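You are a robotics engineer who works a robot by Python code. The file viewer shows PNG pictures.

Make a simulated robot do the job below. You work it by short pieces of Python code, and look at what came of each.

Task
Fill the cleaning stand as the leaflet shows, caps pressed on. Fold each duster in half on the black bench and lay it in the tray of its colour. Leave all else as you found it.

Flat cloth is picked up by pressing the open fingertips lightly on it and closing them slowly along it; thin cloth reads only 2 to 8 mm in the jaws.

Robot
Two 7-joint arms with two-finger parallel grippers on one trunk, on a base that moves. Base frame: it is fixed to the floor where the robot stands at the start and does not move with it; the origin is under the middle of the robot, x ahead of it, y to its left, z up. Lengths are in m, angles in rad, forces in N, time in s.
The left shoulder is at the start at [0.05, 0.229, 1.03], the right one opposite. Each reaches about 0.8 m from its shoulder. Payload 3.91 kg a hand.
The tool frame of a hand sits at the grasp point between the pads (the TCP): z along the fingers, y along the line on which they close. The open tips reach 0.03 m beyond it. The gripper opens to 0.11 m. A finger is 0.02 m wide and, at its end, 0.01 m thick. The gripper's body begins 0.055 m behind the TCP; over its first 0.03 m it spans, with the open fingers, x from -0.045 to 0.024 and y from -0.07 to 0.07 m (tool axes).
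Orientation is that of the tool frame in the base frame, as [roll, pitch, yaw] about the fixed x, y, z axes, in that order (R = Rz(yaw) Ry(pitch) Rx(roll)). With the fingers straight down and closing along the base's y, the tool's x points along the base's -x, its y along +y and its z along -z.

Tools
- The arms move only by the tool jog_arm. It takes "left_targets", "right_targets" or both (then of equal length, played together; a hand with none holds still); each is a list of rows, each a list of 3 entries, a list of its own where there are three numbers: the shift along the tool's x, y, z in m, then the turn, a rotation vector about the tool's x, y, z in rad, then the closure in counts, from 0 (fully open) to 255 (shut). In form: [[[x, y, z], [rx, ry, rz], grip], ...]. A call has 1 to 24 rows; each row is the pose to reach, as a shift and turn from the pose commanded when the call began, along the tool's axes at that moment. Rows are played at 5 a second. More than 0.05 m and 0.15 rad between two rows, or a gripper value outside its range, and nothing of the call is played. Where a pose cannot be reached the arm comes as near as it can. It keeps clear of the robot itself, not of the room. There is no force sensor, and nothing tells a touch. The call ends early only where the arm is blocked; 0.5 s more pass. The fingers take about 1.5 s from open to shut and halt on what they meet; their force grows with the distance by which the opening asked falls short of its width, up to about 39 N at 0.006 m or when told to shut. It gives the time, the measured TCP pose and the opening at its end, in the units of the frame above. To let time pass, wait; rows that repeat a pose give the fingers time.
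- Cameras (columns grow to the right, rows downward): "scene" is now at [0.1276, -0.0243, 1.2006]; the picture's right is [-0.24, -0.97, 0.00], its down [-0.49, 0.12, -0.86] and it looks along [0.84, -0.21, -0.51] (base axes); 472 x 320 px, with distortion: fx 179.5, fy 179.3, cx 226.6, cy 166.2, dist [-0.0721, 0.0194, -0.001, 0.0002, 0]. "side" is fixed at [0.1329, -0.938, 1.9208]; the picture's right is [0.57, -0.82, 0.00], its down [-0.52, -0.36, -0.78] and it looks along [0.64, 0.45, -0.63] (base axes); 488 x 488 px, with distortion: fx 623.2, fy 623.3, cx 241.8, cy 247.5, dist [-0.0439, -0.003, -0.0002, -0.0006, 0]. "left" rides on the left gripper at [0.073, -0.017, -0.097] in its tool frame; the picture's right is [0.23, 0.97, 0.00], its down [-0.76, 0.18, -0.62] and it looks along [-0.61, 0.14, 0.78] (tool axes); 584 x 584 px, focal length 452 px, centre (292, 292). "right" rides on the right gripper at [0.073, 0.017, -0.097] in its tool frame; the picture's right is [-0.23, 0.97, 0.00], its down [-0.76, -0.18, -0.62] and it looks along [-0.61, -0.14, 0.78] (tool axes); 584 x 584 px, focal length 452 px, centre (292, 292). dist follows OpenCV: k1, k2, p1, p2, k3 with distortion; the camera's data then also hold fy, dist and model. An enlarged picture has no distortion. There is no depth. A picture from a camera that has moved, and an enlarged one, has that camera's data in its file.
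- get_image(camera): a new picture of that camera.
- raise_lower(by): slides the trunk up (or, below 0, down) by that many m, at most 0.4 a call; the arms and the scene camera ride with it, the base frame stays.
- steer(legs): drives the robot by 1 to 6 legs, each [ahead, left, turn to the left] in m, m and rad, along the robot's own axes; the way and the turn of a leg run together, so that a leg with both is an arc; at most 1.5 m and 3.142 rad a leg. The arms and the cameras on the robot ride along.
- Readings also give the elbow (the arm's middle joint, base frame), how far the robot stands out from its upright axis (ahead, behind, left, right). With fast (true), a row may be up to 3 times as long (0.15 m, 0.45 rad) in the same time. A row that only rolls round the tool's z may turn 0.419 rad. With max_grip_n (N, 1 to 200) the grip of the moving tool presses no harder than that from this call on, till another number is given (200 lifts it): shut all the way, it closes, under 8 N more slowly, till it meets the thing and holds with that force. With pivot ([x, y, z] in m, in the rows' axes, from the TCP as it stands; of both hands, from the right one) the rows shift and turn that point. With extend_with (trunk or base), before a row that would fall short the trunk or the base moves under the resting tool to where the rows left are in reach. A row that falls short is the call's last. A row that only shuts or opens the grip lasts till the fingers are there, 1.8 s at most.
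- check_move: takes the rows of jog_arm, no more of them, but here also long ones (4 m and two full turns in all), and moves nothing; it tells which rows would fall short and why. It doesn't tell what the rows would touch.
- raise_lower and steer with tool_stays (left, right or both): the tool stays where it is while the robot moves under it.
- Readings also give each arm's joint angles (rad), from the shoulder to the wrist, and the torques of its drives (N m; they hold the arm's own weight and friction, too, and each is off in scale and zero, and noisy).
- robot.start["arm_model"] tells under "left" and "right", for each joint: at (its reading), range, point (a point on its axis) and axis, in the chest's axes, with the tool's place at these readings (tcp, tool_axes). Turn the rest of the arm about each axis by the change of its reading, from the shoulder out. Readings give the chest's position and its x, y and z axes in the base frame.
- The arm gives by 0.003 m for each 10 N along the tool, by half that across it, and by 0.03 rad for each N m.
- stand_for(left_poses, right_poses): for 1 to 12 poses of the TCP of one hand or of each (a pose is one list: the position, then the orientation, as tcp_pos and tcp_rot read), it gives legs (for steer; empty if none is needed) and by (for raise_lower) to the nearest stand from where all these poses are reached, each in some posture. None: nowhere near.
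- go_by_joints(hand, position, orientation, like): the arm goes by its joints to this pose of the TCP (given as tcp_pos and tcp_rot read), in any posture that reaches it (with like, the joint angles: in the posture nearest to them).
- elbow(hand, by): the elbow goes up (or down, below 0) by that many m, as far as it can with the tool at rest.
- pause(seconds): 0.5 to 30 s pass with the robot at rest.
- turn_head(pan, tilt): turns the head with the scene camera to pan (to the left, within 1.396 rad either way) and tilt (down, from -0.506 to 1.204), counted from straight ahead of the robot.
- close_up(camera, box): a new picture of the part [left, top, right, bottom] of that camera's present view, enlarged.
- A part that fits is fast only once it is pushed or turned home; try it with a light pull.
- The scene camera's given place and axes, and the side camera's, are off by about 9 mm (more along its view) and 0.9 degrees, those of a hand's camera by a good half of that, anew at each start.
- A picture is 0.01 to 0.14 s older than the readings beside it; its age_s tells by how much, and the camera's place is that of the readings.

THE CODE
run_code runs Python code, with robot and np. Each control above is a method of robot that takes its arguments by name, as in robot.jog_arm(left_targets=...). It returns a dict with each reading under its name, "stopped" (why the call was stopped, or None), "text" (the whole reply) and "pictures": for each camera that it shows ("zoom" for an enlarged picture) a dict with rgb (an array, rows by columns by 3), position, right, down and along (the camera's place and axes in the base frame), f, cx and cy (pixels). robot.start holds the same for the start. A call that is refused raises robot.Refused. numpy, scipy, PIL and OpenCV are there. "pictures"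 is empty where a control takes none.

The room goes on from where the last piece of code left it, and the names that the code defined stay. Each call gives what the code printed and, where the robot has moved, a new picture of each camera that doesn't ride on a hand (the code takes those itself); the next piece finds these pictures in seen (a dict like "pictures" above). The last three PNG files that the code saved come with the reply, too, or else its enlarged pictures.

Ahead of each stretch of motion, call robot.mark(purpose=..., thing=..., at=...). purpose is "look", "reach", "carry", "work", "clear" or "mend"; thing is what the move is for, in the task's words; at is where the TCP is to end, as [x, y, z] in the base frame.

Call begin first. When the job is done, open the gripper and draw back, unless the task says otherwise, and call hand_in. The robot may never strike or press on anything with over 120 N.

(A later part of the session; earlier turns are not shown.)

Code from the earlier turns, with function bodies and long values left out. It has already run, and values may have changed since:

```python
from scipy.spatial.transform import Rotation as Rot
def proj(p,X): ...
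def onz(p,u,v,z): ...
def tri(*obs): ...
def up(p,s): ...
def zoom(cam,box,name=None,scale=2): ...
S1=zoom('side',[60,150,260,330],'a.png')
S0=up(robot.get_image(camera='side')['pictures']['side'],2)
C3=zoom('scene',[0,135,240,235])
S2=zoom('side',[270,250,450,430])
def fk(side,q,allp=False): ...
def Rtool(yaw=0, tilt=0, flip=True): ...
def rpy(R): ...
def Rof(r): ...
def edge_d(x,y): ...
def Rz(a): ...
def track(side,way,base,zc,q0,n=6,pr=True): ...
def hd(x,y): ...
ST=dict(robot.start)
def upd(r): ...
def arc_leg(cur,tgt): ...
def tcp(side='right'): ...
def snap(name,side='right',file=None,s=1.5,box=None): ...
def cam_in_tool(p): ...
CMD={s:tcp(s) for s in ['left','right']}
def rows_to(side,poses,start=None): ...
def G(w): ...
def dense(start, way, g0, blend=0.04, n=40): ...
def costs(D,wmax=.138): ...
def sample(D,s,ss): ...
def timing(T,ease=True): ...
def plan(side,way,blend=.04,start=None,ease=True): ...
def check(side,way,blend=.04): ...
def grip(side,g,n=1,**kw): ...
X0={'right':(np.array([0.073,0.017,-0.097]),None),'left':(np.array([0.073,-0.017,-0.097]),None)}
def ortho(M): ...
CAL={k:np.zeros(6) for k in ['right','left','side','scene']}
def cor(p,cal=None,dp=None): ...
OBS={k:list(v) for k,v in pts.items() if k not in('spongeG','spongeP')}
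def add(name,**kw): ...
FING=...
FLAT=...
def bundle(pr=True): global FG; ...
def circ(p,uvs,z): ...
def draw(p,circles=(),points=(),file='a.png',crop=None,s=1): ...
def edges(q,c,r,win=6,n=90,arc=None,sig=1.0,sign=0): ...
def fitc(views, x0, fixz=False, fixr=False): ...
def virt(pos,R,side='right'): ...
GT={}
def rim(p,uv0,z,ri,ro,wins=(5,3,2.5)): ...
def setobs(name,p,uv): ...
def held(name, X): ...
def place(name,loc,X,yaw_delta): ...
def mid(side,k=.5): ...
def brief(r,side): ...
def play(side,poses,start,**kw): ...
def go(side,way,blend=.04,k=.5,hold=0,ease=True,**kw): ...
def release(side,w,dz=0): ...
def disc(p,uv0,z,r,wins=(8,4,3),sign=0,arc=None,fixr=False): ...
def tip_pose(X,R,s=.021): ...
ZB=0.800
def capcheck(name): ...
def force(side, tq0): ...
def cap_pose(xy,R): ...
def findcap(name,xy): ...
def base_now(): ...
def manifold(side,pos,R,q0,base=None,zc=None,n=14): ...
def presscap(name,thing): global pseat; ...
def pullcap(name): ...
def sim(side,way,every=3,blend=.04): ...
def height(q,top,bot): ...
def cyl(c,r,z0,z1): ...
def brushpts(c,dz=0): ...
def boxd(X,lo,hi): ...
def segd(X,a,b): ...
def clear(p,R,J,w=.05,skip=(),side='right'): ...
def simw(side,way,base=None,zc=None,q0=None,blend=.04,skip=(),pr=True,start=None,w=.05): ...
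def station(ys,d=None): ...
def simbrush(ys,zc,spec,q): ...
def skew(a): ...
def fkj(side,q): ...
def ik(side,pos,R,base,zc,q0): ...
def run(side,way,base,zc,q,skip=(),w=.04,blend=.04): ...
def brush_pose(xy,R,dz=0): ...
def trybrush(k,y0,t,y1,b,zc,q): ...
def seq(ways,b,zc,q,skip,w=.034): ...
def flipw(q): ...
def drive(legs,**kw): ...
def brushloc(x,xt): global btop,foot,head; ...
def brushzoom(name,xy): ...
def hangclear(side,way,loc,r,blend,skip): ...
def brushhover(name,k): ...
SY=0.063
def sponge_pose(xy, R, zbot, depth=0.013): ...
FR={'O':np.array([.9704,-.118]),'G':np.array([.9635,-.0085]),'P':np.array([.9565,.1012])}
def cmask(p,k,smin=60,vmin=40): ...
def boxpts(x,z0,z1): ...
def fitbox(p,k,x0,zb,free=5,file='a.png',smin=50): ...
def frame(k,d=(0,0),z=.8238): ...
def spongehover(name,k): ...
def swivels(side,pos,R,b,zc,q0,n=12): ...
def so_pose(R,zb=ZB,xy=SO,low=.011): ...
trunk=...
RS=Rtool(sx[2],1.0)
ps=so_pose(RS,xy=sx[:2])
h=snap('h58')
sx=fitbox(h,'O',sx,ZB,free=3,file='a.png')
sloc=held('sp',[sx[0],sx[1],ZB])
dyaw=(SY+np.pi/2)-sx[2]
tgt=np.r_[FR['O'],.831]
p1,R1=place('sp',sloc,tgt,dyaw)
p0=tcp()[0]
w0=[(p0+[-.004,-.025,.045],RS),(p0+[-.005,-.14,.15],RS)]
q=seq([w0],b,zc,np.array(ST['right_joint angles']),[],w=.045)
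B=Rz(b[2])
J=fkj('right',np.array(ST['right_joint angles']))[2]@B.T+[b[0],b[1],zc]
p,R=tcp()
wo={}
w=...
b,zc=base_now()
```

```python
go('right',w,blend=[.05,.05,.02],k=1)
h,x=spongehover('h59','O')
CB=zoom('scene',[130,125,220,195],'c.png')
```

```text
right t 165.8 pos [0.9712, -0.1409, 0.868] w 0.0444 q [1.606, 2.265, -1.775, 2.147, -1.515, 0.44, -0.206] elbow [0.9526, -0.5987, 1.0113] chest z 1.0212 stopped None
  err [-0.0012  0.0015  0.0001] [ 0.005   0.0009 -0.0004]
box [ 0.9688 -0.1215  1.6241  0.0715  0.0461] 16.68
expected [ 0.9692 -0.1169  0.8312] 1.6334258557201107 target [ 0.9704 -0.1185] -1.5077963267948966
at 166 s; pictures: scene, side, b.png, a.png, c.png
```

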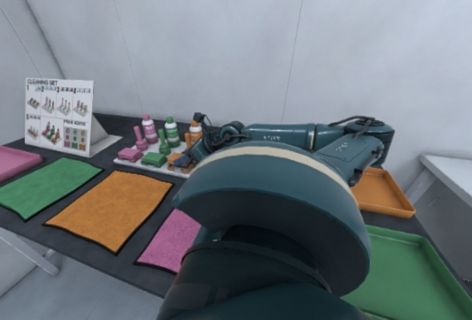

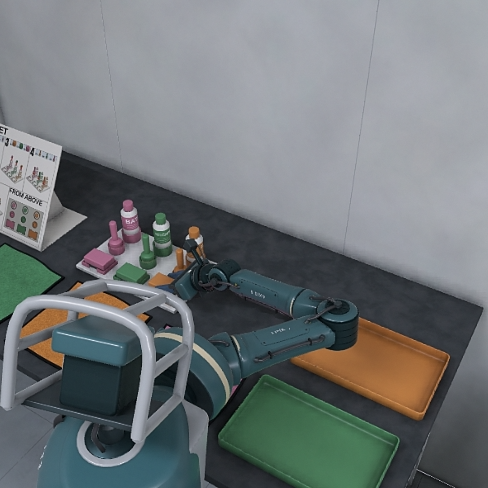

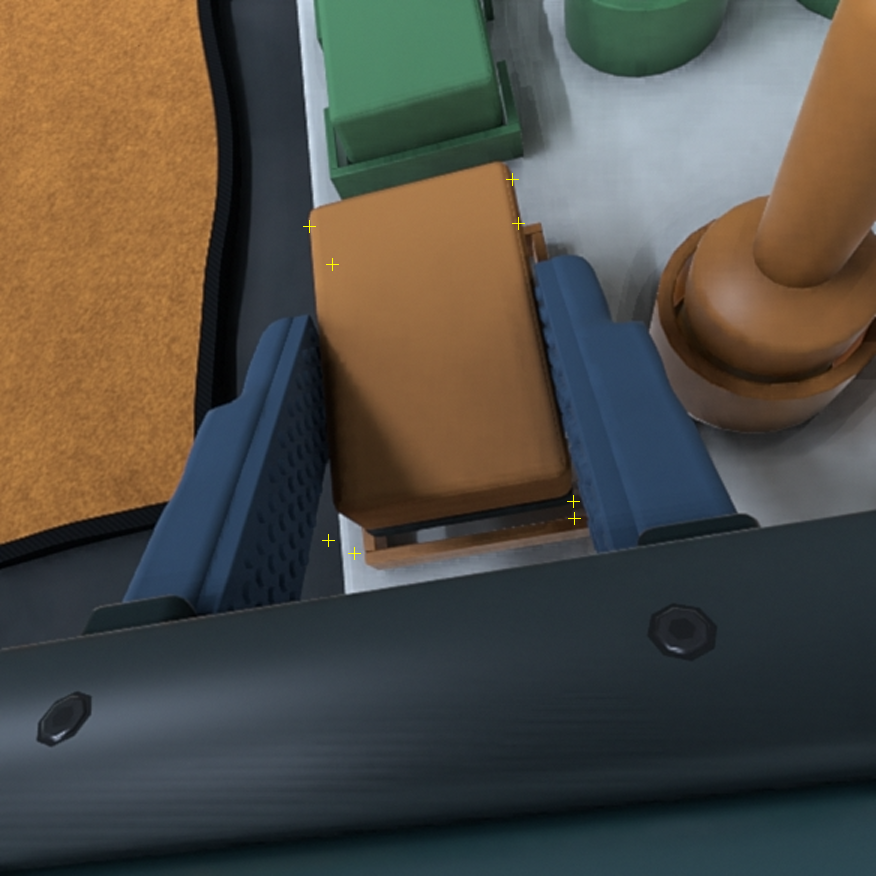

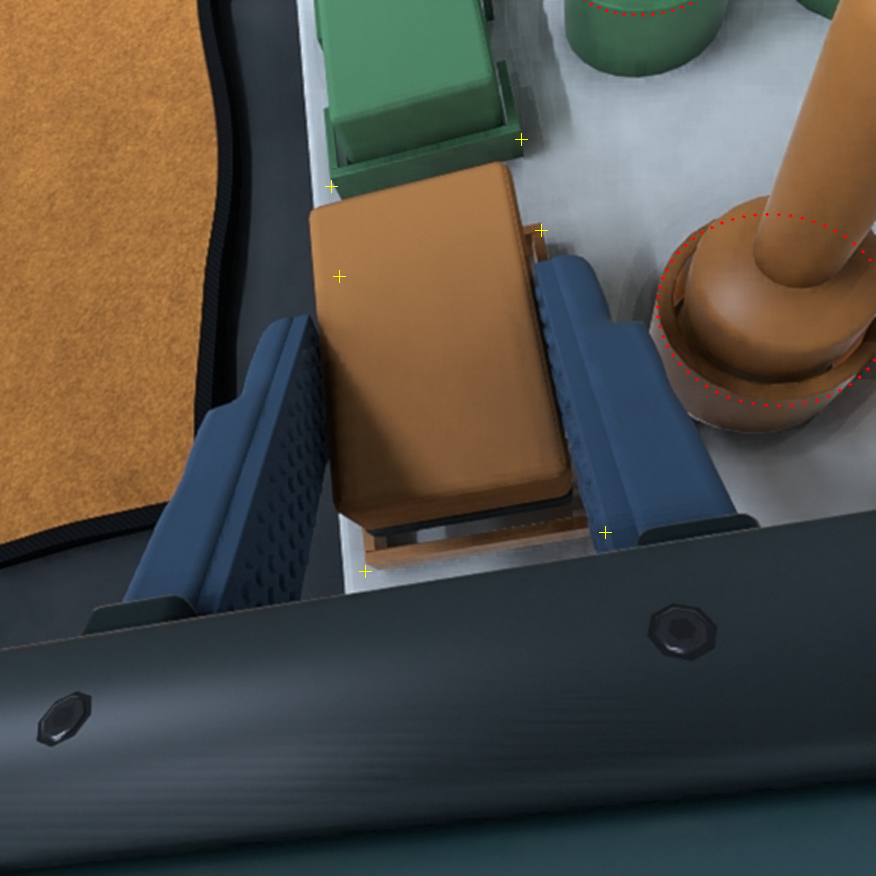

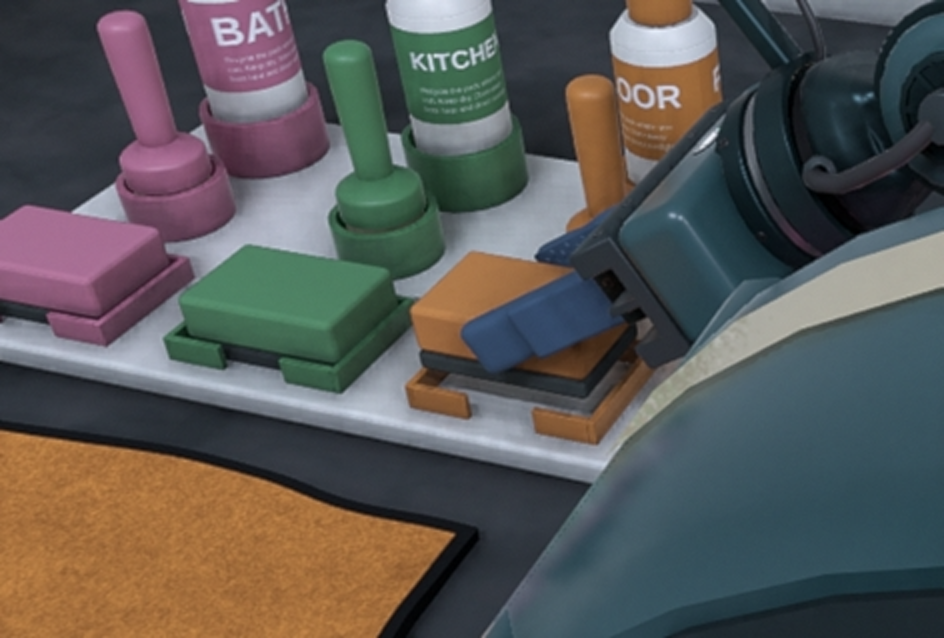

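```python
pC,RCm=CMD['right']; d=np.array([.0009,-.0003,0])
go('right',[(pC+d+[0,0,-.005],RCm,None,.004),(pC+d+[0,0,-.018],RCm,None,.006)],blend=.001,k=0)
h=snap('h60',file='a.png'); p,R=tcp(); print('foot',p+R@sloc)
CB=zoom('scene',[130,125,220,195],'c.png')
CD=zoom('scene',[0,70,200,260],'b.png')
```

```text
right t 167.1 pos [0.972, -0.143, 0.8498] w 0.0444 q [1.606, 2.257, -1.834, 2.131, -1.522, 0.387, -0.232] elbow [0.9533, -0.5964, 1.0095] chest z 1.0213 stopped None
  err [-0.0013 -0.0003 -0.0001] [ 0.005  -0.0002 -0.0011]
foot [ 0.9701 -0.1189  0.813 ]
at 167 s; pictures: scene, side, a.png, c.png, b.png
```

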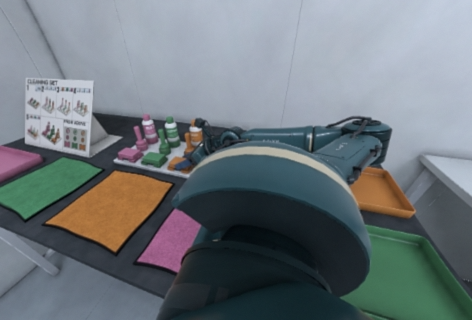

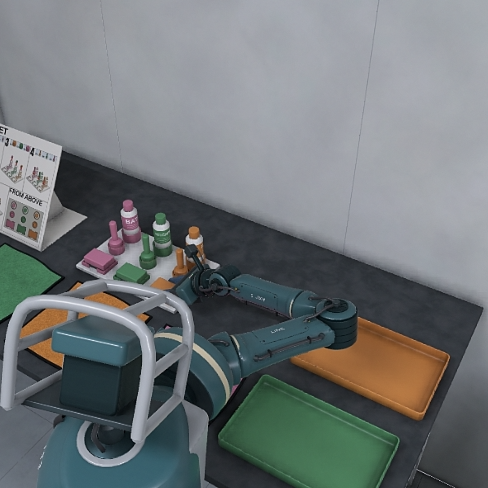

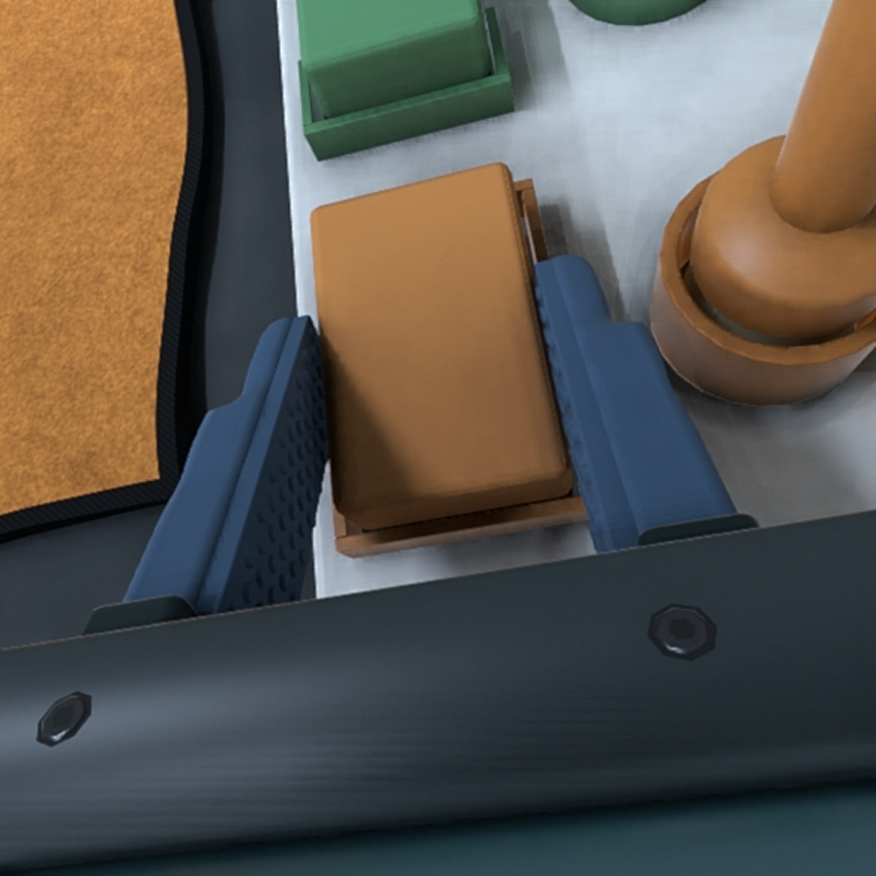

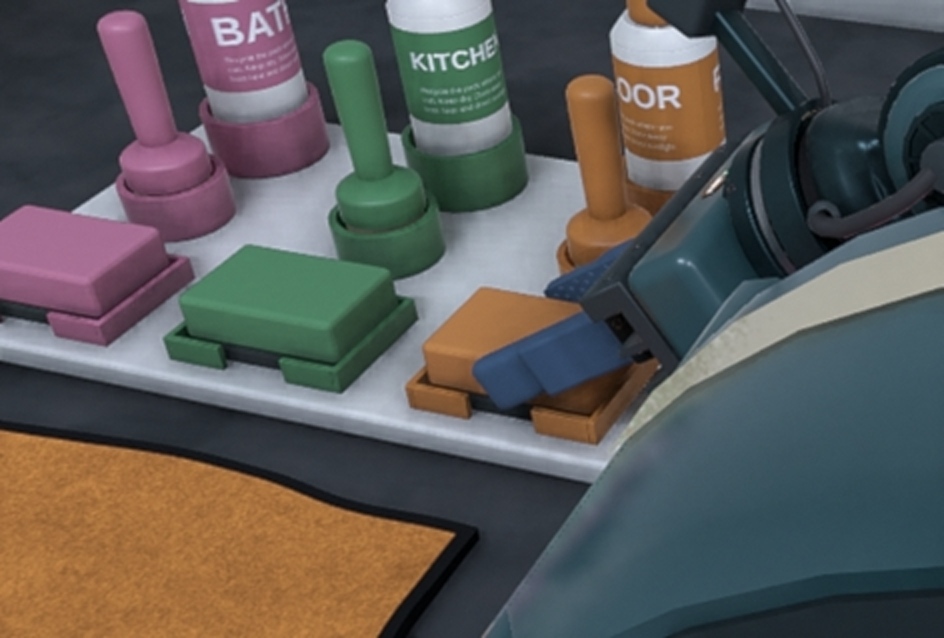

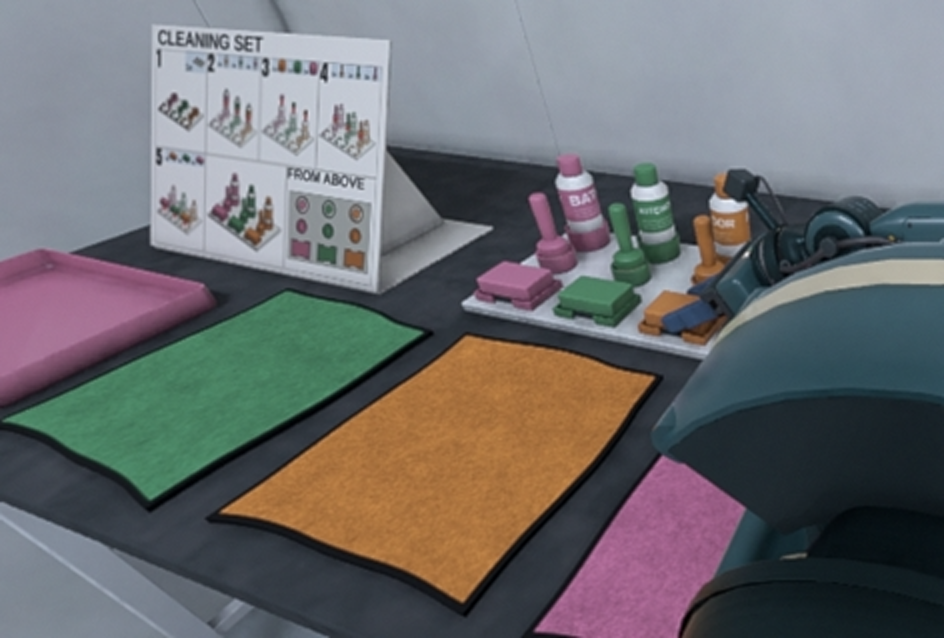

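```python
pl=robot.start['pictures']['left']
print('left wall',onz(pl,552,2,0),onz(pl,397,352,0),'leg',onz(pl,420,160,0))
s0=cor(S0); c3=cor(C3); cd=cor(CD)
DU={'O':[onz(s0,9,681,.803),onz(s0,165,769,.803),onz(cor(S1),454,860,.804),onz(cor(S1),87,686,.804)],
    'P':[onz(s0,197,791,.803),onz(s0,385,891,.803),onz(s0,509,729,.804),onz(cor(S1),521,894,.804)],
    'G':[onz(c3,238,407,.803),onz(c3,567,360,.803),onz(c3,607,220,.804),onz(c3,374,244,.804)]}
for k,v in DU.items(): print(k,np.array(v)[:,:2].round(3).tolist())
s2=cor(S2)
print('tray h',height(s2,(113,570),(113,605)),height(s2,(815,885),(808,920)))
for k,q,uvs in [('O',s2,[(300,293),(975,570),(826,888),(103,558)]),('G',s0,[(527,747),(802,880),(433,876)]),('P',c3,[(297,253),(187,382)])]:
    print(k,[onz(q,*uv,.828)[:2].round(3).tolist() for uv in uvs])
print('wheel',[onz(cor(seen['side']),*uv,z).round(3) for uv,z in [((88,435),.1),((75,410),.2)]])
for s,yaw,q0 in [('right',-np.pi/2,[.23,1.93,.05,2.17,-1.1,1.6,2.2]),('right',-np.pi/2,[.23,1.93,.05,2.17,2.02,-1.6,-1]),('left',-np.pi/2,[.08,2.07,.41,2.12,-.885,1.68,-.9]),('left',np.pi/2,[.08,2.07,.41,2.12,-.885,1.68,2.2])]:
    sg=1 if s=='left' else -1; q=np.array(q0); print(s,yaw)
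    for x,y,z in [(.3,.3,1.0),(.33,.2,.9),(.35,.105,.83),(.45,.105,.95),(.57,.105,.84),(.45,.105,.83),(.45,.105,1.0)]:
        q,e,J=ik(s,[x,sg*y,z],Rtool(yaw,0),[0,0,0],1.1,q); print('  ',x,z,q.round(2),J[3].round(2),'ERR' if e>.001 else '')
```

```text
left wall [0.2133 0.8737 0.    ] [1.2952 0.9439 0.    ] leg [0.6039 0.7384 0.    ]
O [[0.631, 0.099], [0.648, -0.149], [0.898, -0.138], [0.881, 0.111]]
P [[0.647, -0.199], [0.669, -0.445], [0.918, -0.429], [0.9, -0.181]]
G [[0.62, 0.401], [0.619, 0.153], [0.872, 0.15], [0.875, 0.399]]
tray h (array([ 0.975 , -0.4933,  0.8   ]), array([ 0.9744, -0.4921,  0.8226])) (array([ 0.9982, -0.8013,  0.8   ]), array([ 0.998 , -0.7998,  0.8221]))
O [[1.163, -0.477], [1.184, -0.794], [0.994, -0.805], [0.973, -0.487]]
G [[0.892, -0.47], [0.91, -0.792], [0.699, -0.485]]
P [[0.828, 0.443], [0.63, 0.429]]
wheel [array([0.834, 0.173, 0.1  ]), array([0.838, 0.216, 0.2  ])]
right -1.5707963267948966
   0.3 1.0 [-0.09  2.06  0.27  2.34 -1.1   1.34  2.37] [ 0.08 -0.5   1.25] 
   0.33 0.9 [-0.7   2.51  0.52  2.32 -1.26  0.84  2.76] [ 0.23 -0.4   1.28] 
   0.35 0.83 [-1.14  2.56  0.85  2.17 -1.5   0.94  2.99] [ 0.3  -0.39  1.2 ] ERR
   0.45 0.95 [-1.14  2.56  1.17  1.83 -1.26  1.31  2.71] [ 0.3  -0.39  1.2 ] ERR
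   0.57 0.84 [-1.14  2.56  0.86  1.67 -1.24  0.93  2.45] [ 0.3  -0.39  1.2 ] ERR
   0.45 0.83 [-1.14  2.56  0.85  1.93 -1.37  0.93  2.73] [ 0.3  -0.39  1.2 ] ERR
   0.45 1.0 [-1.14  2.56  1.32  1.78 -1.23  1.47  2.7 ] [ 0.3  -0.38  1.21] ERR
right -1.5707963267948966
   0.3 1.0 [-0.09  2.07  0.26  2.34  2.04 -1.34 -0.77] [ 0.08 -0.5   1.25] 
   0.33 0.9 [-0.7   2.51  0.51  2.32  1.88 -0.84 -0.38] [ 0.23 -0.4   1.29] 
   0.35 0.83 [-1.14  2.56  0.86  2.2   1.61 -0.94 -0.1 ] [ 0.3  -0.39  1.2 ] ERR
   0.45 0.95 [-1.14  2.56  1.17  1.83  1.88 -1.31 -0.43] [ 0.3  -0.39  1.2 ] ERR
   0.57 0.84 [-1.14  2.56  0.86  1.67  1.9  -0.93 -0.69] [ 0.3  -0.39  1.2 ] ERR
   0.45 0.83 [-1.14  2.56  0.85  1.93  1.77 -0.93 -0.41] [ 0.3  -0.39  1.2 ] ERR
   0.45 1.0 [-1.14  2.56  1.32  1.78  1.91 -1.46 -0.44] [ 0.3  -0.38  1.21] ERR
left -1.5707963267948966
   0.3 1.0 [-0.11  2.03  0.3   2.34 -1.12  1.38 -0.75] [0.09 0.5  1.24] 
   0.33 0.9 [-0.71  2.48  0.54  2.32 -1.28  0.87 -0.37] [0.23 0.41 1.28] 
   0.35 0.83 [-1.14  2.56  0.86  2.2  -1.54  0.94 -0.1 ] [0.3  0.39 1.2 ] ERR
   0.45 0.95 [-1.14  2.56  1.17  1.83 -1.26  1.31 -0.43] [0.3  0.39 1.2 ] ERR
   0.57 0.84 [-1.14  2.56  0.86  1.67 -1.24  0.93 -0.69] [0.3  0.39 1.2 ] ERR
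   0.45 0.83 [-1.14  2.56  0.85  1.93 -1.37  0.93 -0.41] [0.3  0.39 1.2 ] ERR
   0.45 1.0 [-1.14  2.56  1.32  1.78 -1.23  1.47 -0.44] [0.3  0.38 1.21] ERR
left 1.5707963267948966
   0.3 1.0 [-0.11  2.03  0.3   2.34 -1.12  1.37  2.39] [0.08 0.5  1.24] 
   0.33 0.9 [-0.71  2.49  0.53  2.32 -1.28  0.87  2.77] [0.23 0.41 1.28] 
   0.35 0.83 [-1.14  2.56  0.85  2.17 -1.5   0.94  2.99] [0.3  0.39 1.2 ] ERR
   0.45 0.95 [-1.14  2.56  1.17  1.83 -1.26  1.31  2.71] [0.3  0.39 1.2 ] ERR
   0.57 0.84 [-1.14  2.56  0.86  1.67 -1.24  0.93  2.45] [0.3  0.39 1.2 ] ERR
   0.45 0.83 [-1.14  2.56  0.85  1.93 -1.37  0.93  2.73] [0.3  0.39 1.2 ] ERR
   0.45 1.0 [-1.14  2.56  1.32  1.78 -1.23  1.47  2.7 ] [0.3  0.38 1.21] ERR
at 167 s; pictures: none, as the robot has not moved
```

```python
for zc_ in [1.1,1.18]:
  for s,yaw,q0 in [('right',-np.pi/2,[1.3,.9,-1.3,2.0,-1.3,1.5,2.4]),('right',-np.pi/2,[1.3,.9,-1.3,2.0,1.8,-1.5,-.7]),('left',np.pi/2,[1.3,.9,-1.3,2.0,1.8,-1.5,-.7])]:
    sg=1 if s=='left' else -1; q=np.array(q0); print(zc_,s,yaw)
    for x,y,z in [(.33,.2,.93),(.33,.105,.83),(.45,.105,.95),(.57,.105,.84),(.45,.105,.83),(.45,.105,1.0)]:
        q,e,J=ik(s,[x,sg*y,z],Rtool(yaw,0),[0,0,0],zc_,q); print('  ',x,z,q.round(2),J[3].round(2),'ERR' if e>.001 else '')
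def two(c,a,z,x,sp=.105,tilt=0):
    out=[]
    for sg in (1,-1):
        R=Rz(a)@Rot.from_euler('y',-tilt).as_matrix()@Rtool(sg*np.pi/2,0)
        out.append((np.r_[np.array(c)+Rz(a)[:2,:2]@[x,sg*sp],z],R))
    return out
TR={'O':([1.0785,-.641],.062),'G':([.8045,-.6385],.062),'P':([.718,.596],.069)}
b,zc=base_now()
for k,(c,a) in TR.items():
    for tl in [0,.4]:
        P=[two(c,a,.96,.05,tilt=tl),two(c,a,.84,-.055)]
        r=robot.stand_for(left_poses=[p[0][0].tolist()+rpy(p[0][1]) for p in P],right_poses=[p[1][0].tolist()+rpy(p[1][1]) for p in P])
        if r['legs'] is None: print(k,tl,None); continue
        x=np.array(b,float)
        for l in r['legs']: x=x+np.r_[(Rz(x[2])@[l[0],l[1],0])[:2],l[2]]
        print(k,tl,r['legs'],x.round(3),r['by'],'edge %.3f'%edge_d(*x[:2]))
```

```text
1.1 right -1.5707963267948966
   0.33 0.93 [ 1.45  1.01 -1.36  2.31 -1.54  1.69  2.87] [ 0.23 -0.48  1.08] 
   0.33 0.83 [ 0.94  0.61 -1.2   2.18 -2.01  1.84  2.99] [ 0.27 -0.39  0.95] 
   0.45 0.95 [ 1.26  0.46 -1.04  1.76 -1.79  1.99  2.74] [ 0.32 -0.35  1.02] 
   0.57 0.84 [ 1.23  0.27 -1.17  1.11 -2.    1.68  2.32] [ 0.34 -0.3   1.01] 
   0.45 0.83 [ 1.06  0.5  -1.17  1.73 -1.99  1.76  2.67] [ 0.3  -0.36  0.97] 
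   0.45 1.0 [ 1.42  0.47 -1.09  1.72 -1.65  2.    2.77] [ 0.33 -0.35  1.07] 
1.1 right -1.5707963267948966
   0.33 0.93 [ 1.44  1.01 -1.35  2.31  1.6  -1.7  -0.27] [ 0.23 -0.48  1.08] 
   0.33 0.83 [ 1.26  0.66 -1.54  2.18  1.28 -1.58 -0.05] [ 0.3  -0.4   1.02] 
   0.45 0.95 [ 1.51  0.55 -1.37  1.76  1.55 -1.75 -0.37] [ 0.32 -0.37  1.09] 
   0.57 0.84 [ 1.38  0.31 -1.47  1.11  1.39 -1.53 -0.78] [ 0.35 -0.31  1.05] 
   0.45 0.83 [ 1.32  0.55 -1.5   1.73  1.35 -1.54 -0.4 ] [ 0.32 -0.37  1.03] 
   0.45 1.0 [ 1.6   0.53 -1.32  1.72  1.63 -1.83 -0.37] [ 0.33 -0.37  1.11] 
1.1 left 1.5707963267948966
   0.33 0.93 [ 1.44  1.01 -1.35  2.31  1.6  -1.7  -0.27] [0.23 0.48 1.08] 
   0.33 0.83 [ 1.26  0.66 -1.54  2.18  1.28 -1.58 -0.05] [0.3  0.4  1.02] 
   0.45 0.95 [ 1.51  0.55 -1.37  1.76  1.55 -1.75 -0.37] [0.32 0.37 1.09] 
   0.57 0.84 [ 1.38  0.31 -1.47  1.11  1.39 -1.53 -0.77] [0.35 0.31 1.05] 
   0.45 0.83 [ 1.32  0.55 -1.5   1.73  1.35 -1.54 -0.4 ] [0.32 0.37 1.03] 
   0.45 1.0 [ 1.6   0.53 -1.32  1.72  1.63 -1.83 -0.37] [0.33 0.37 1.11] 
1.18 right -1.5707963267948966
   0.33 0.93 [ 1.28  1.01 -1.48  2.29 -1.79  1.55  2.85] [ 0.22 -0.48  1.13] 
   0.33 0.83 [ 0.99  0.64 -1.5   2.07 -2.11  1.55  2.99] [ 0.27 -0.4   1.04] 
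   0.45 0.95 [ 1.27  0.54 -1.31  1.76 -1.81  1.71  2.74] [ 0.32 -0.37  1.1 ] 
   0.57 0.84 [ 1.2   0.26 -1.39  1.   -1.92  1.45  2.3 ] [ 0.34 -0.29  1.07] 
   0.45 0.83 [ 1.09  0.51 -1.43  1.63 -2.    1.49  2.67] [ 0.3  -0.36  1.05] 
   0.45 1.0 [ 1.35  0.53 -1.26  1.76 -1.73  1.8   2.76] [ 0.32 -0.37  1.12] 
1.18 right -1.5707963267948966
   0.33 0.93 [ 1.27  1.01 -1.47  2.29  1.35 -1.56 -0.3 ] [ 0.22 -0.48  1.13] 
   0.33 0.83 [ 1.1   0.64 -1.62  2.07  1.07 -1.47 -0.11] [ 0.28 -0.4   1.06] 
   0.45 0.95 [ 1.36  0.55 -1.43  1.76  1.4  -1.63 -0.39] [ 0.32 -0.38  1.13] 
   0.57 0.84 [ 1.25  0.26 -1.49  1.    1.31 -1.4  -0.83] [ 0.34 -0.29  1.09] 
   0.45 0.83 [ 1.17  0.52 -1.55  1.63  1.21 -1.42 -0.44] [ 0.31 -0.36  1.07] 
   0.45 1.0 [ 1.44  0.55 -1.37  1.76  1.48 -1.72 -0.37] [ 0.32 -0.37  1.15] 
1.18 left 1.5707963267948966
   0.33 0.93 [ 1.27  1.01 -1.47  2.29  1.35 -1.56 -0.3 ] [0.22 0.48 1.13] 
   0.33 0.83 [ 1.1   0.64 -1.62  2.07  1.07 -1.47 -0.11] [0.28 0.4  1.06] 
   0.45 0.95 [ 1.36  0.55 -1.43  1.76  1.4  -1.63 -0.39] [0.32 0.38 1.13] 
   0.57 0.84 [ 1.25  0.26 -1.49  1.    1.31 -1.4  -0.83] [0.34 0.29 1.09] 
   0.45 0.83 [ 1.17  0.52 -1.55  1.63  1.21 -1.42 -0.44] [0.31 0.36 1.07] 
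   0.45 1.0 [ 1.44  0.55 -1.37  1.76  1.48 -1.72 -0.37] [0.32 0.37 1.15] 
O 0 None
O 0.4 None
G 0 [[0.0, 0.0, -1.571]] [ 0.463 -0.504  0.082] 0.1 edge 0.171
G 0.4 [[0.0, 0.0, -1.571]] [ 0.463 -0.504  0.082] -0.1 edge 0.171
P 0 [[0.825, 0.0, 0.0], [0.0, 0.0, -1.047]] [0.395 0.318 0.606] 0.1 edge 0.182
P 0.4 [[0.825, 0.0, 0.0], [0.0, 0.0, -1.047]] [0.395 0.318 0.606] 0.0 edge 0.182
at 167 s; pictures: scene, side
```

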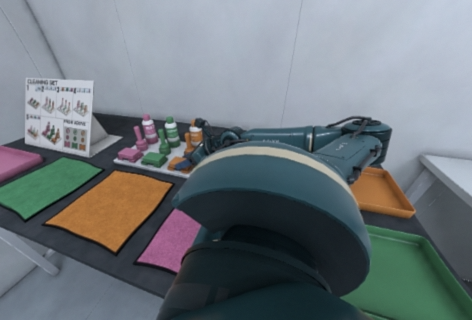

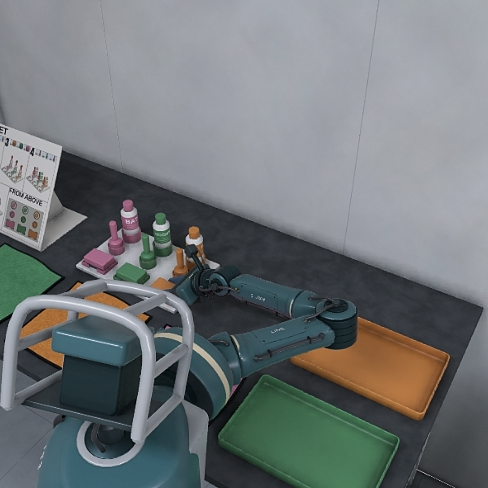

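```python
b,zc=base_now(); ZC=1.15; B=Rz(b[2]); o=np.array([b[0],b[1],ZC])
READY={}
for s,sg in [('right',-1),('left',1)]:
    pr=np.array([.33,sg*.17,1.0]); Rr=Rtool(sg*np.pi/2,0)
    q2,e,J=ik(s,pr,Rr,[0,0,0],ZC,[1.45,.85,-1.45,2.2,1.55,-1.65,-.25]); q1=np.array(ST[s+'_joint angles'])
    READY[s]=(pr,Rr,q2); print(s,q1,q2.round(2))
    for t in np.linspace(0,1,7):
        q=q1+(q2-q1)*t; T,R,P,_=fkj(s,q); p=B@T+o
        print('  ',p.round(3),T.round(2),(B@R)[:,2].round(2),{a:v for a,v in clear(p,B@R,P@B.T+o,side=s).items() if v[0]<.1})
```

```text
right [ 1.606  2.257 -1.834  2.131 -1.522  0.387 -0.232] [ 1.53  0.9  -1.38  2.29  1.66 -1.71 -0.17]
   [ 0.972 -0.142  0.978] [ 0.32 -0.54 -0.17] [-0.05  0.84 -0.54] {'bottles': (0.082, 'fing'), 'brushO': (0.046, 'fing')}
   [ 0.893 -0.055  1.071] [ 0.41 -0.47 -0.08] [-0.24  0.96 -0.16] {}
   [0.847 0.001 1.13 ] [ 0.47 -0.42 -0.02] [-0.18  0.98  0.04] {}
   [0.803 0.037 1.126] [ 0.51 -0.38 -0.02] [-0.05  1.   -0.08] {}
   [0.732 0.031 1.071] [ 0.51 -0.31 -0.08] [-0.05  0.89 -0.45] {}
   [ 0.651 -0.041  1.014] [ 0.45 -0.23 -0.14] [-0.1   0.53 -0.84] {}
   [ 0.605 -0.161  1.   ] [ 0.33 -0.17 -0.15] [-0.  0. -1.] {}
left [ 0.084  2.068  0.405  2.124 -0.89   1.679 -2.466] [ 1.53  0.9  -1.38  2.29  1.66 -1.71 -0.17]
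   [ 0.116 -0.235  1.161] [0.3  0.32 0.01] [ 0.  0. -1.] {}
   [ 0.205 -0.198  1.192] [0.33 0.23 0.04] [ 0.73  0.25 -0.63] {}
   [ 0.215 -0.142  1.276] [0.38 0.22 0.13] [0.86 0.51 0.05] {}
   [ 0.178 -0.068  1.283] [0.46 0.25 0.13] [0.55 0.78 0.29] {}
   [ 0.199 -0.02   1.187] [0.5  0.22 0.04] [ 0.39  0.92 -0.1 ] {}
   [ 0.266 -0.068  1.062] [ 0.45  0.16 -0.09] [ 0.37  0.6  -0.7 ] {}
   [ 0.267 -0.189  1.   ] [ 0.33  0.17 -0.15] [ 0.  0. -1.] {}
at 167 s; pictures: none, as the robot has not moved
```

```python
robot.mark(purpose='clear',thing='orange sponge',at=(CMD['right'][0]+[0,0,.13]).tolist())
release('right',.054,-.0005)
r=trunk(ZC-ST['chest position'][2])
zoom('scene',[110,150,230,240],'a.png')
b,zc=base_now(); B=Rz(b[2])
robot.mark(purpose='reach',thing='pink duster',at=[0.68,-0.42,0.831])
for s in ['right','left']:
    pr,Rr,q2=READY[s]; p=B@pr+[b[0],b[1],0]
    r=upd(robot.go_by_joints(hand=s,position=p.tolist(),orientation=rpy(B@Rr),like=q2.tolist())); brief(r,s)
leg=arc_leg(np.array(base_now()[0]),[0.329,-0.347,0.075]); print(leg)
r=drive([leg]); brief(r,'left')
r=upd(robot.turn_head(pan=0,tilt=0.8))
```

```text
right t 168.0 pos [0.9725, -0.143, 0.8488] w 0.0532 q [1.606, 2.257, -1.838, 2.131, -1.524, 0.386, -0.234] elbow [0.9533, -0.5964, 1.0095] chest z 1.0212 stopped None
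  err [-0.0008 -0.0003 -0.0006] [ 0.005   0.0009 -0.0004]
right t 170.1 pos [0.9726, -0.1426, 0.9772] w 0.0532 q [1.59, 2.258, -1.819, 2.133, -1.51, 0.387, -0.236] elbow [0.955, -0.5932, 1.1379] chest z 1.1475 stopped None
right t 174.9 pos [0.6064, -0.1628, 1.0001] w 0.0532 q [1.504, 0.895, -1.342, 2.293, 1.655, -1.731, -0.166] elbow [0.8999, -0.21, 1.1417] chest z 1.1495 stopped None
left t 179.8 pos [0.2668, -0.1905, 0.9992] w 0.1099 q [1.478, 0.888, -1.332, 2.29, 1.642, -1.737, -0.168] elbow [-0.0147, -0.282, 1.1386] chest z 1.1539 stopped None
[0.03560591246834665, 0.22849871016650086, -1.5781901436333763]
base [ 0.3278 -0.3482  0.0778] edge 0.296 None
right t 183.9 pos [0.6692, -0.4914, 1.001] w 0.0532 q [1.491, 0.895, -1.344, 2.297, 1.639, -1.726, -0.166] elbow [0.6204, -0.7839, 1.1417] chest z 1.1541 stopped None
  !! ['cut short: leg 1']
left t 183.9 pos [0.6428, -0.1512, 1.0009] w 0.1099 q [1.478, 0.888, -1.332, 2.29, 1.642, -1.737, -0.168] elbow [0.5543, 0.1307, 1.1419] chest z 1.1541 stopped None
  !! ['cut short: leg 1']
at 186 s; pictures: scene, side, a.png
```

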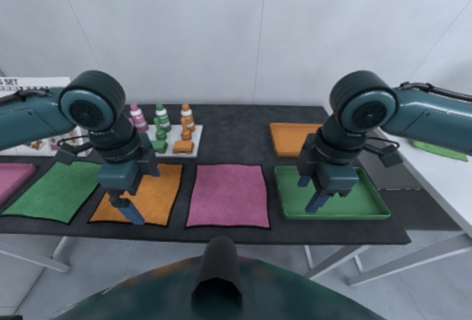

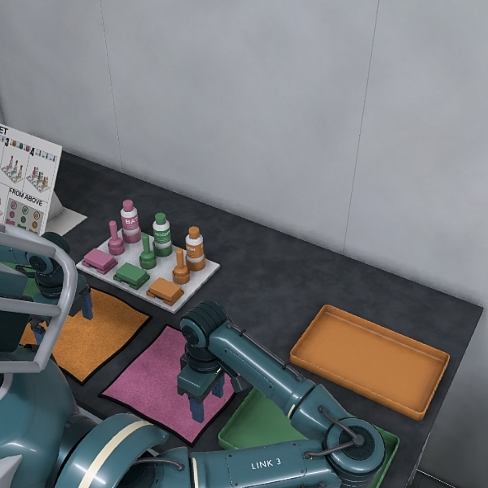

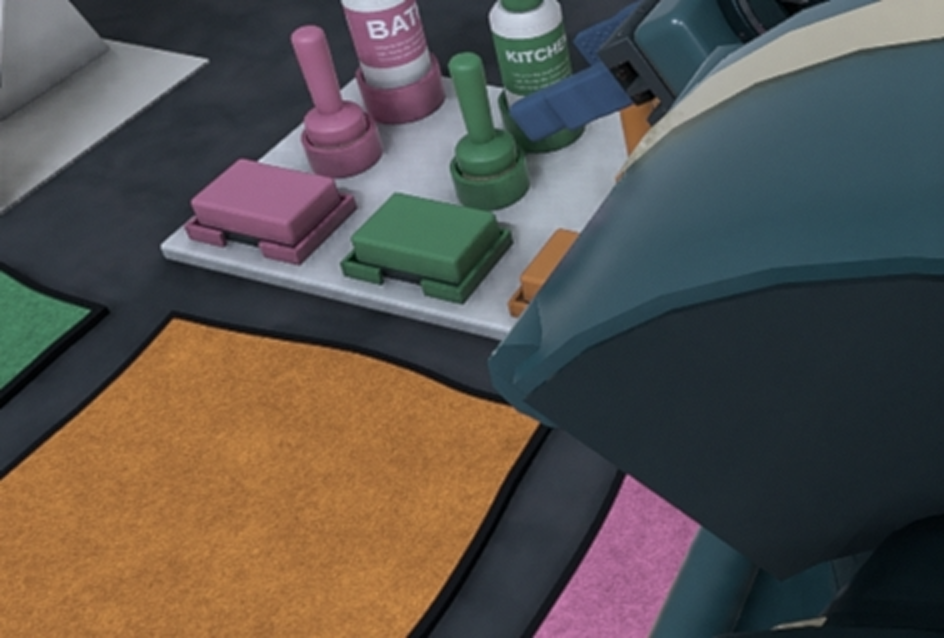

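```python
hl=snap('l0','left',file='a.png'); hr=snap('r0','right',file='b.png')
CP=zoom('scene',[150,140,310,250],'c.png')
```

```text
at 186 s; pictures: a.png, b.png, c.png
```

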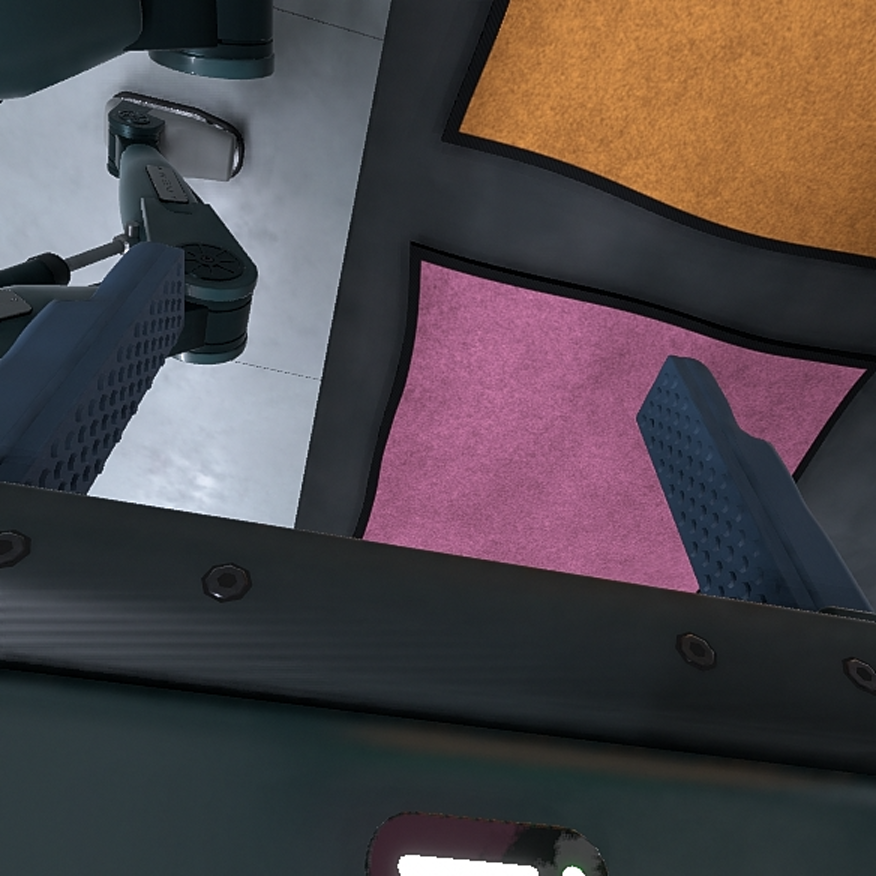

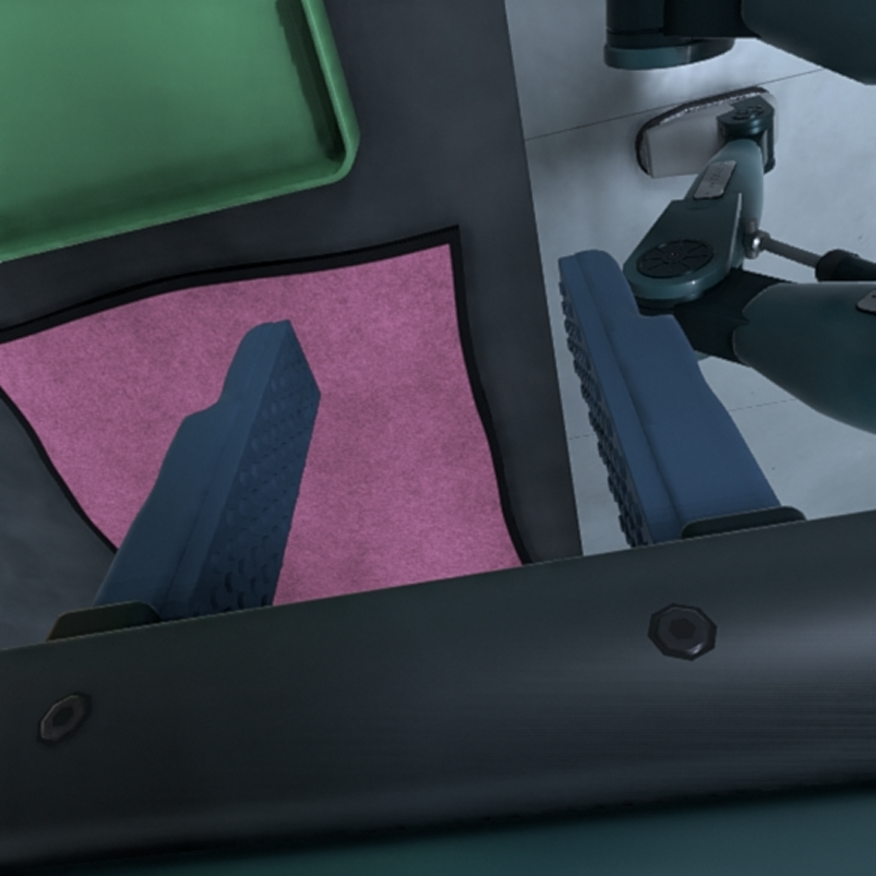

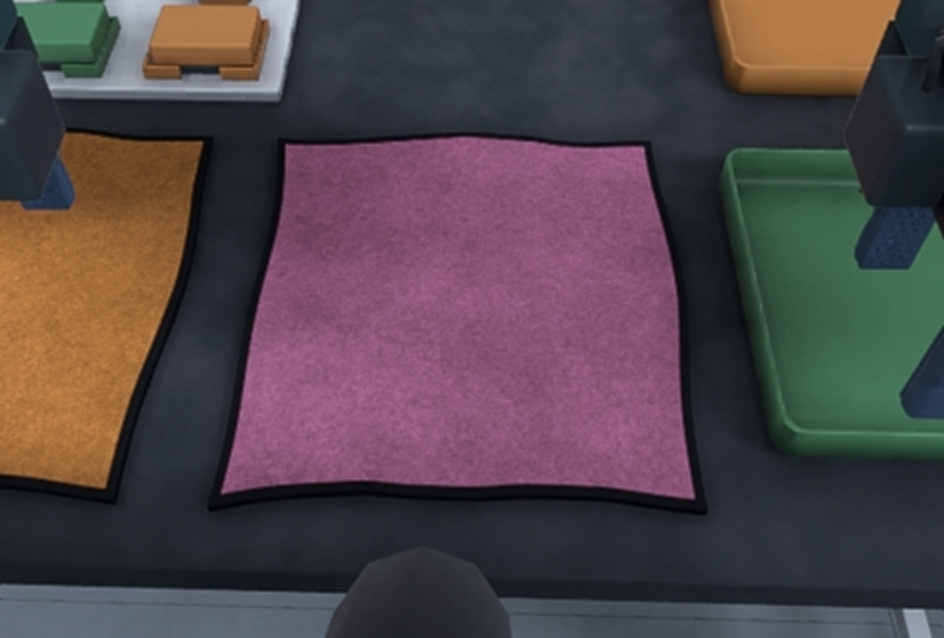

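```python
SS=zoom('side',[72,185,222,335],'a.png')
CS=zoom('scene',[120,90,220,165],'b.png')
```

```text
at 186 s; pictures: a.png, b.png
```

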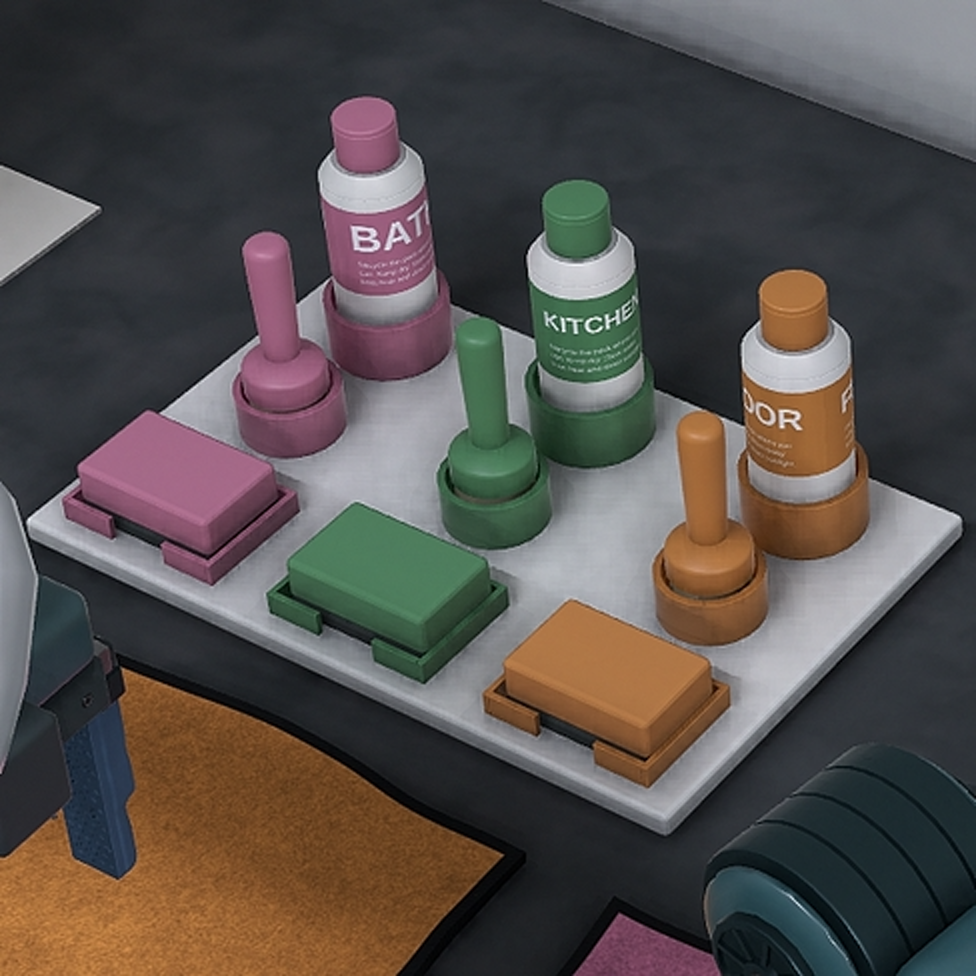

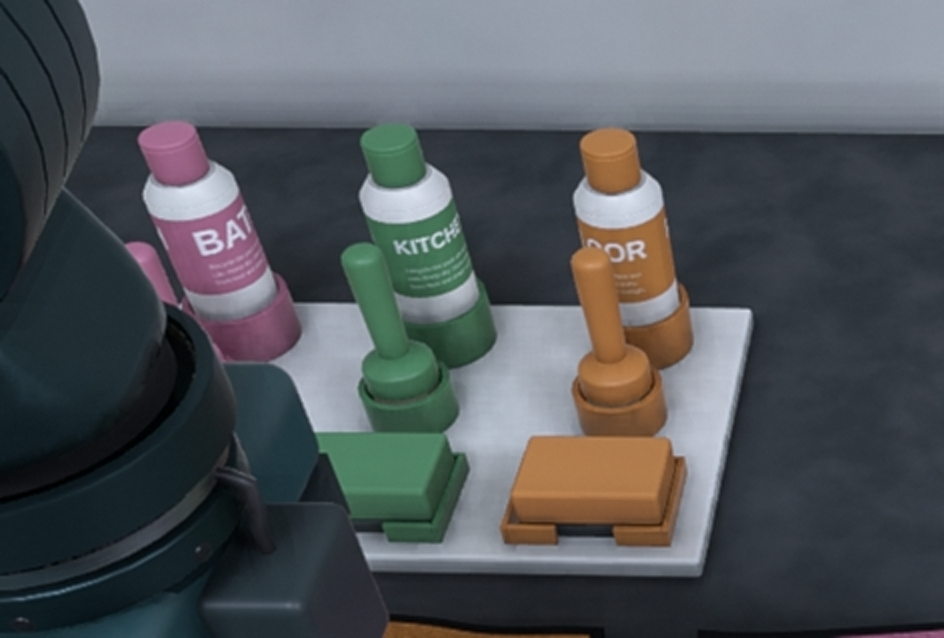

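```python
X0['left']=(cam_in_tool(hl)[0],ortho(cam_in_tool(hl)[1])); print(X0['left'])
FING['left']=[('l0',1,'a',669,355),('l0',1,'b',636,417),('l0',-1,'a',184,250),('l0',-1,'b',184,338)]
add('dP FL in',l0=(421,261)); OBS['dP FL in'].append((CP,221,495))
add('dP BL in',l0=(866,368)); OBS['dP BL in'].append((CP,286,143))
add('dO FR in',l0=(459,133)); OBS['dO FR in'].append((CP,105,488))
add('dP FR in',r0=(450,243)); OBS['dP FR in'].append((CP,695,499))
OBS['dO BR in'].append((CP,203,141)); OBS['stand FR top'].append((CP,280,92))
FLAT[-1]+=['dP FL in','dO FR in','dP FR in']
cal_old={k:v.copy() for k,v in CAL.items()}
bundle([' in','stand'])
cp=cor(CP)
print([onz(cp,*uv,.8045).round(4).tolist() for uv in [(221,495),(695,499),(645,146),(286,143)]])
print([onz(cp,*uv,.804).round(4).tolist() for uv in [(208,507),(707,510),(652,141),(279,139)]])
```

```text
(array([ 0.0717, -0.0149, -0.0944]), array([[ 0.2247, -0.7634, -0.6056],
       [ 0.9744,  0.1748,  0.1412],
       [-0.0019, -0.6218,  0.7832]]))
right [-0.0068  0.0009  0.0025 -0.0017  0.0021  0.0075] +- [0.0007 0.0004 0.0012 0.0019 0.0025 0.0015]
left [ 0.0066 -0.0016 -0.0128  0.0001  0.0014 -0.0016] +- [0.001  0.0006 0.0013 0.0032 0.0043 0.0032]
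side [-0.0038 -0.0005  0.0013 -0.0084  0.0054 -0.0073] +- [0.0041 0.0042 0.0032 0.0026 0.0025 0.0018]
scene [ 0.0035  0.0074  0.0023 -0.0207 -0.0094 -0.0036] +- [0.0015 0.0021 0.0019 0.0023 0.0017 0.0017]
fing [ 0.0094  0.0295 -0.0095  0.0293  0.0006]
stand FL top [0.9167 0.1534 0.8108] +- [0.001  0.0009 0.0016]
stand FR top [ 0.9374 -0.1752  0.8107] +- [0.0011 0.0008 0.0016]
stand BR top [ 1.1454 -0.1619  0.8108] +- [0.0009 0.0007 0.0016]
dO BL in [0.8773 0.1054 0.8035] +- [0.0007 0.0008 0.0015]
dO FL in [0.637  0.0933 0.8039] +- [0.0008 0.0009 0.0015]
dG BR in [0.8655 0.155  0.804 ] +- [0.0009 0.0011 0.0015]
dO BR in [ 0.8913 -0.133   0.8041] +- [0.0006 0.0007 0.0015]
dP BL in [ 0.8933 -0.1881  0.8043] +- [0.0006 0.0006 0.0014]
stand BL top [1.125  0.1665 0.8106] +- [0.0005 0.0005 0.0016]
dP FL in [ 0.6524 -0.2037  0.8039] +- [0.0008 0.0009 0.0015]
dO FR in [ 0.651  -0.1443  0.8038] +- [0.0007 0.0009 0.0015]
dP FR in [ 0.6711 -0.4404  0.8039] +- [0.0007 0.0009 0.0015]
rms 1.3677622970181915 [('fO BR', 535, 408, array([0.2, 3.9])), ('l0b', 184, 338, array([-0.7, -7.5]))]
[[0.6521, -0.204, 0.8045], [0.6707, -0.4403, 0.8045], [0.9122, -0.4252, 0.8045], [0.8947, -0.1876, 0.8045]]
[[0.6457, -0.1989, 0.804], [0.6657, -0.4459, 0.804], [0.9177, -0.4301, 0.804], [0.8984, -0.182, 0.804]]
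at 186 s; pictures: none, as the robot has not moved
```

```python
import inspect
zs=zoom('scene',[150,140,310,250],'a.png')
pl=snap('pinkL0','left','b.png'); pr=snap('pinkR0','right','c.png')
print(ST['text'])
```

```text
clock: 185.8
left_tcp_pos: [0.6424, -0.1508, 1.0009]
left_tcp_rot: [-3.138, 0.0, 1.654]
left_width: 0.1099
left_joint angles: [1.478, 0.888, -1.332, 2.29, 1.642, -1.737, -0.168]
left_joint torques: [10.39, 0.34, 5.22, 0.15, 0.02, -0.05, 0.03]
left_elbow: [0.5523, 0.128, 1.1412]
right_tcp_pos: [0.6693, -0.491, 1.0011]
right_tcp_rot: [-3.138, 0.0, -1.494]
right_width: 0.0532
right_joint angles: [1.491, 0.895, -1.344, 2.297, 1.639, -1.726, -0.166]
right_joint torques: [10.28, -1.13, 3.95, 0.07, -0.09, 0.08, 0.04]
right_elbow: [0.6229, -0.7824, 1.1422]
trunk travel left (down, up): [-0.374, 0.129]
robot x, y, heading: [0.3306, -0.3475, 0.082]
stands out: [0.4, 0.295, 0.521, 0.523]
chest position: [0.3276, -0.3482, 1.1541]
chest axes: [[0.9969, 0.0788, 0.0], [-0.0788, 0.9969, 0.0], [0.0, 0.0, 1.0]]
head pan, tilt: [0.002, 0.799]
at 186 s; pictures: a.png, b.png, c.png
```

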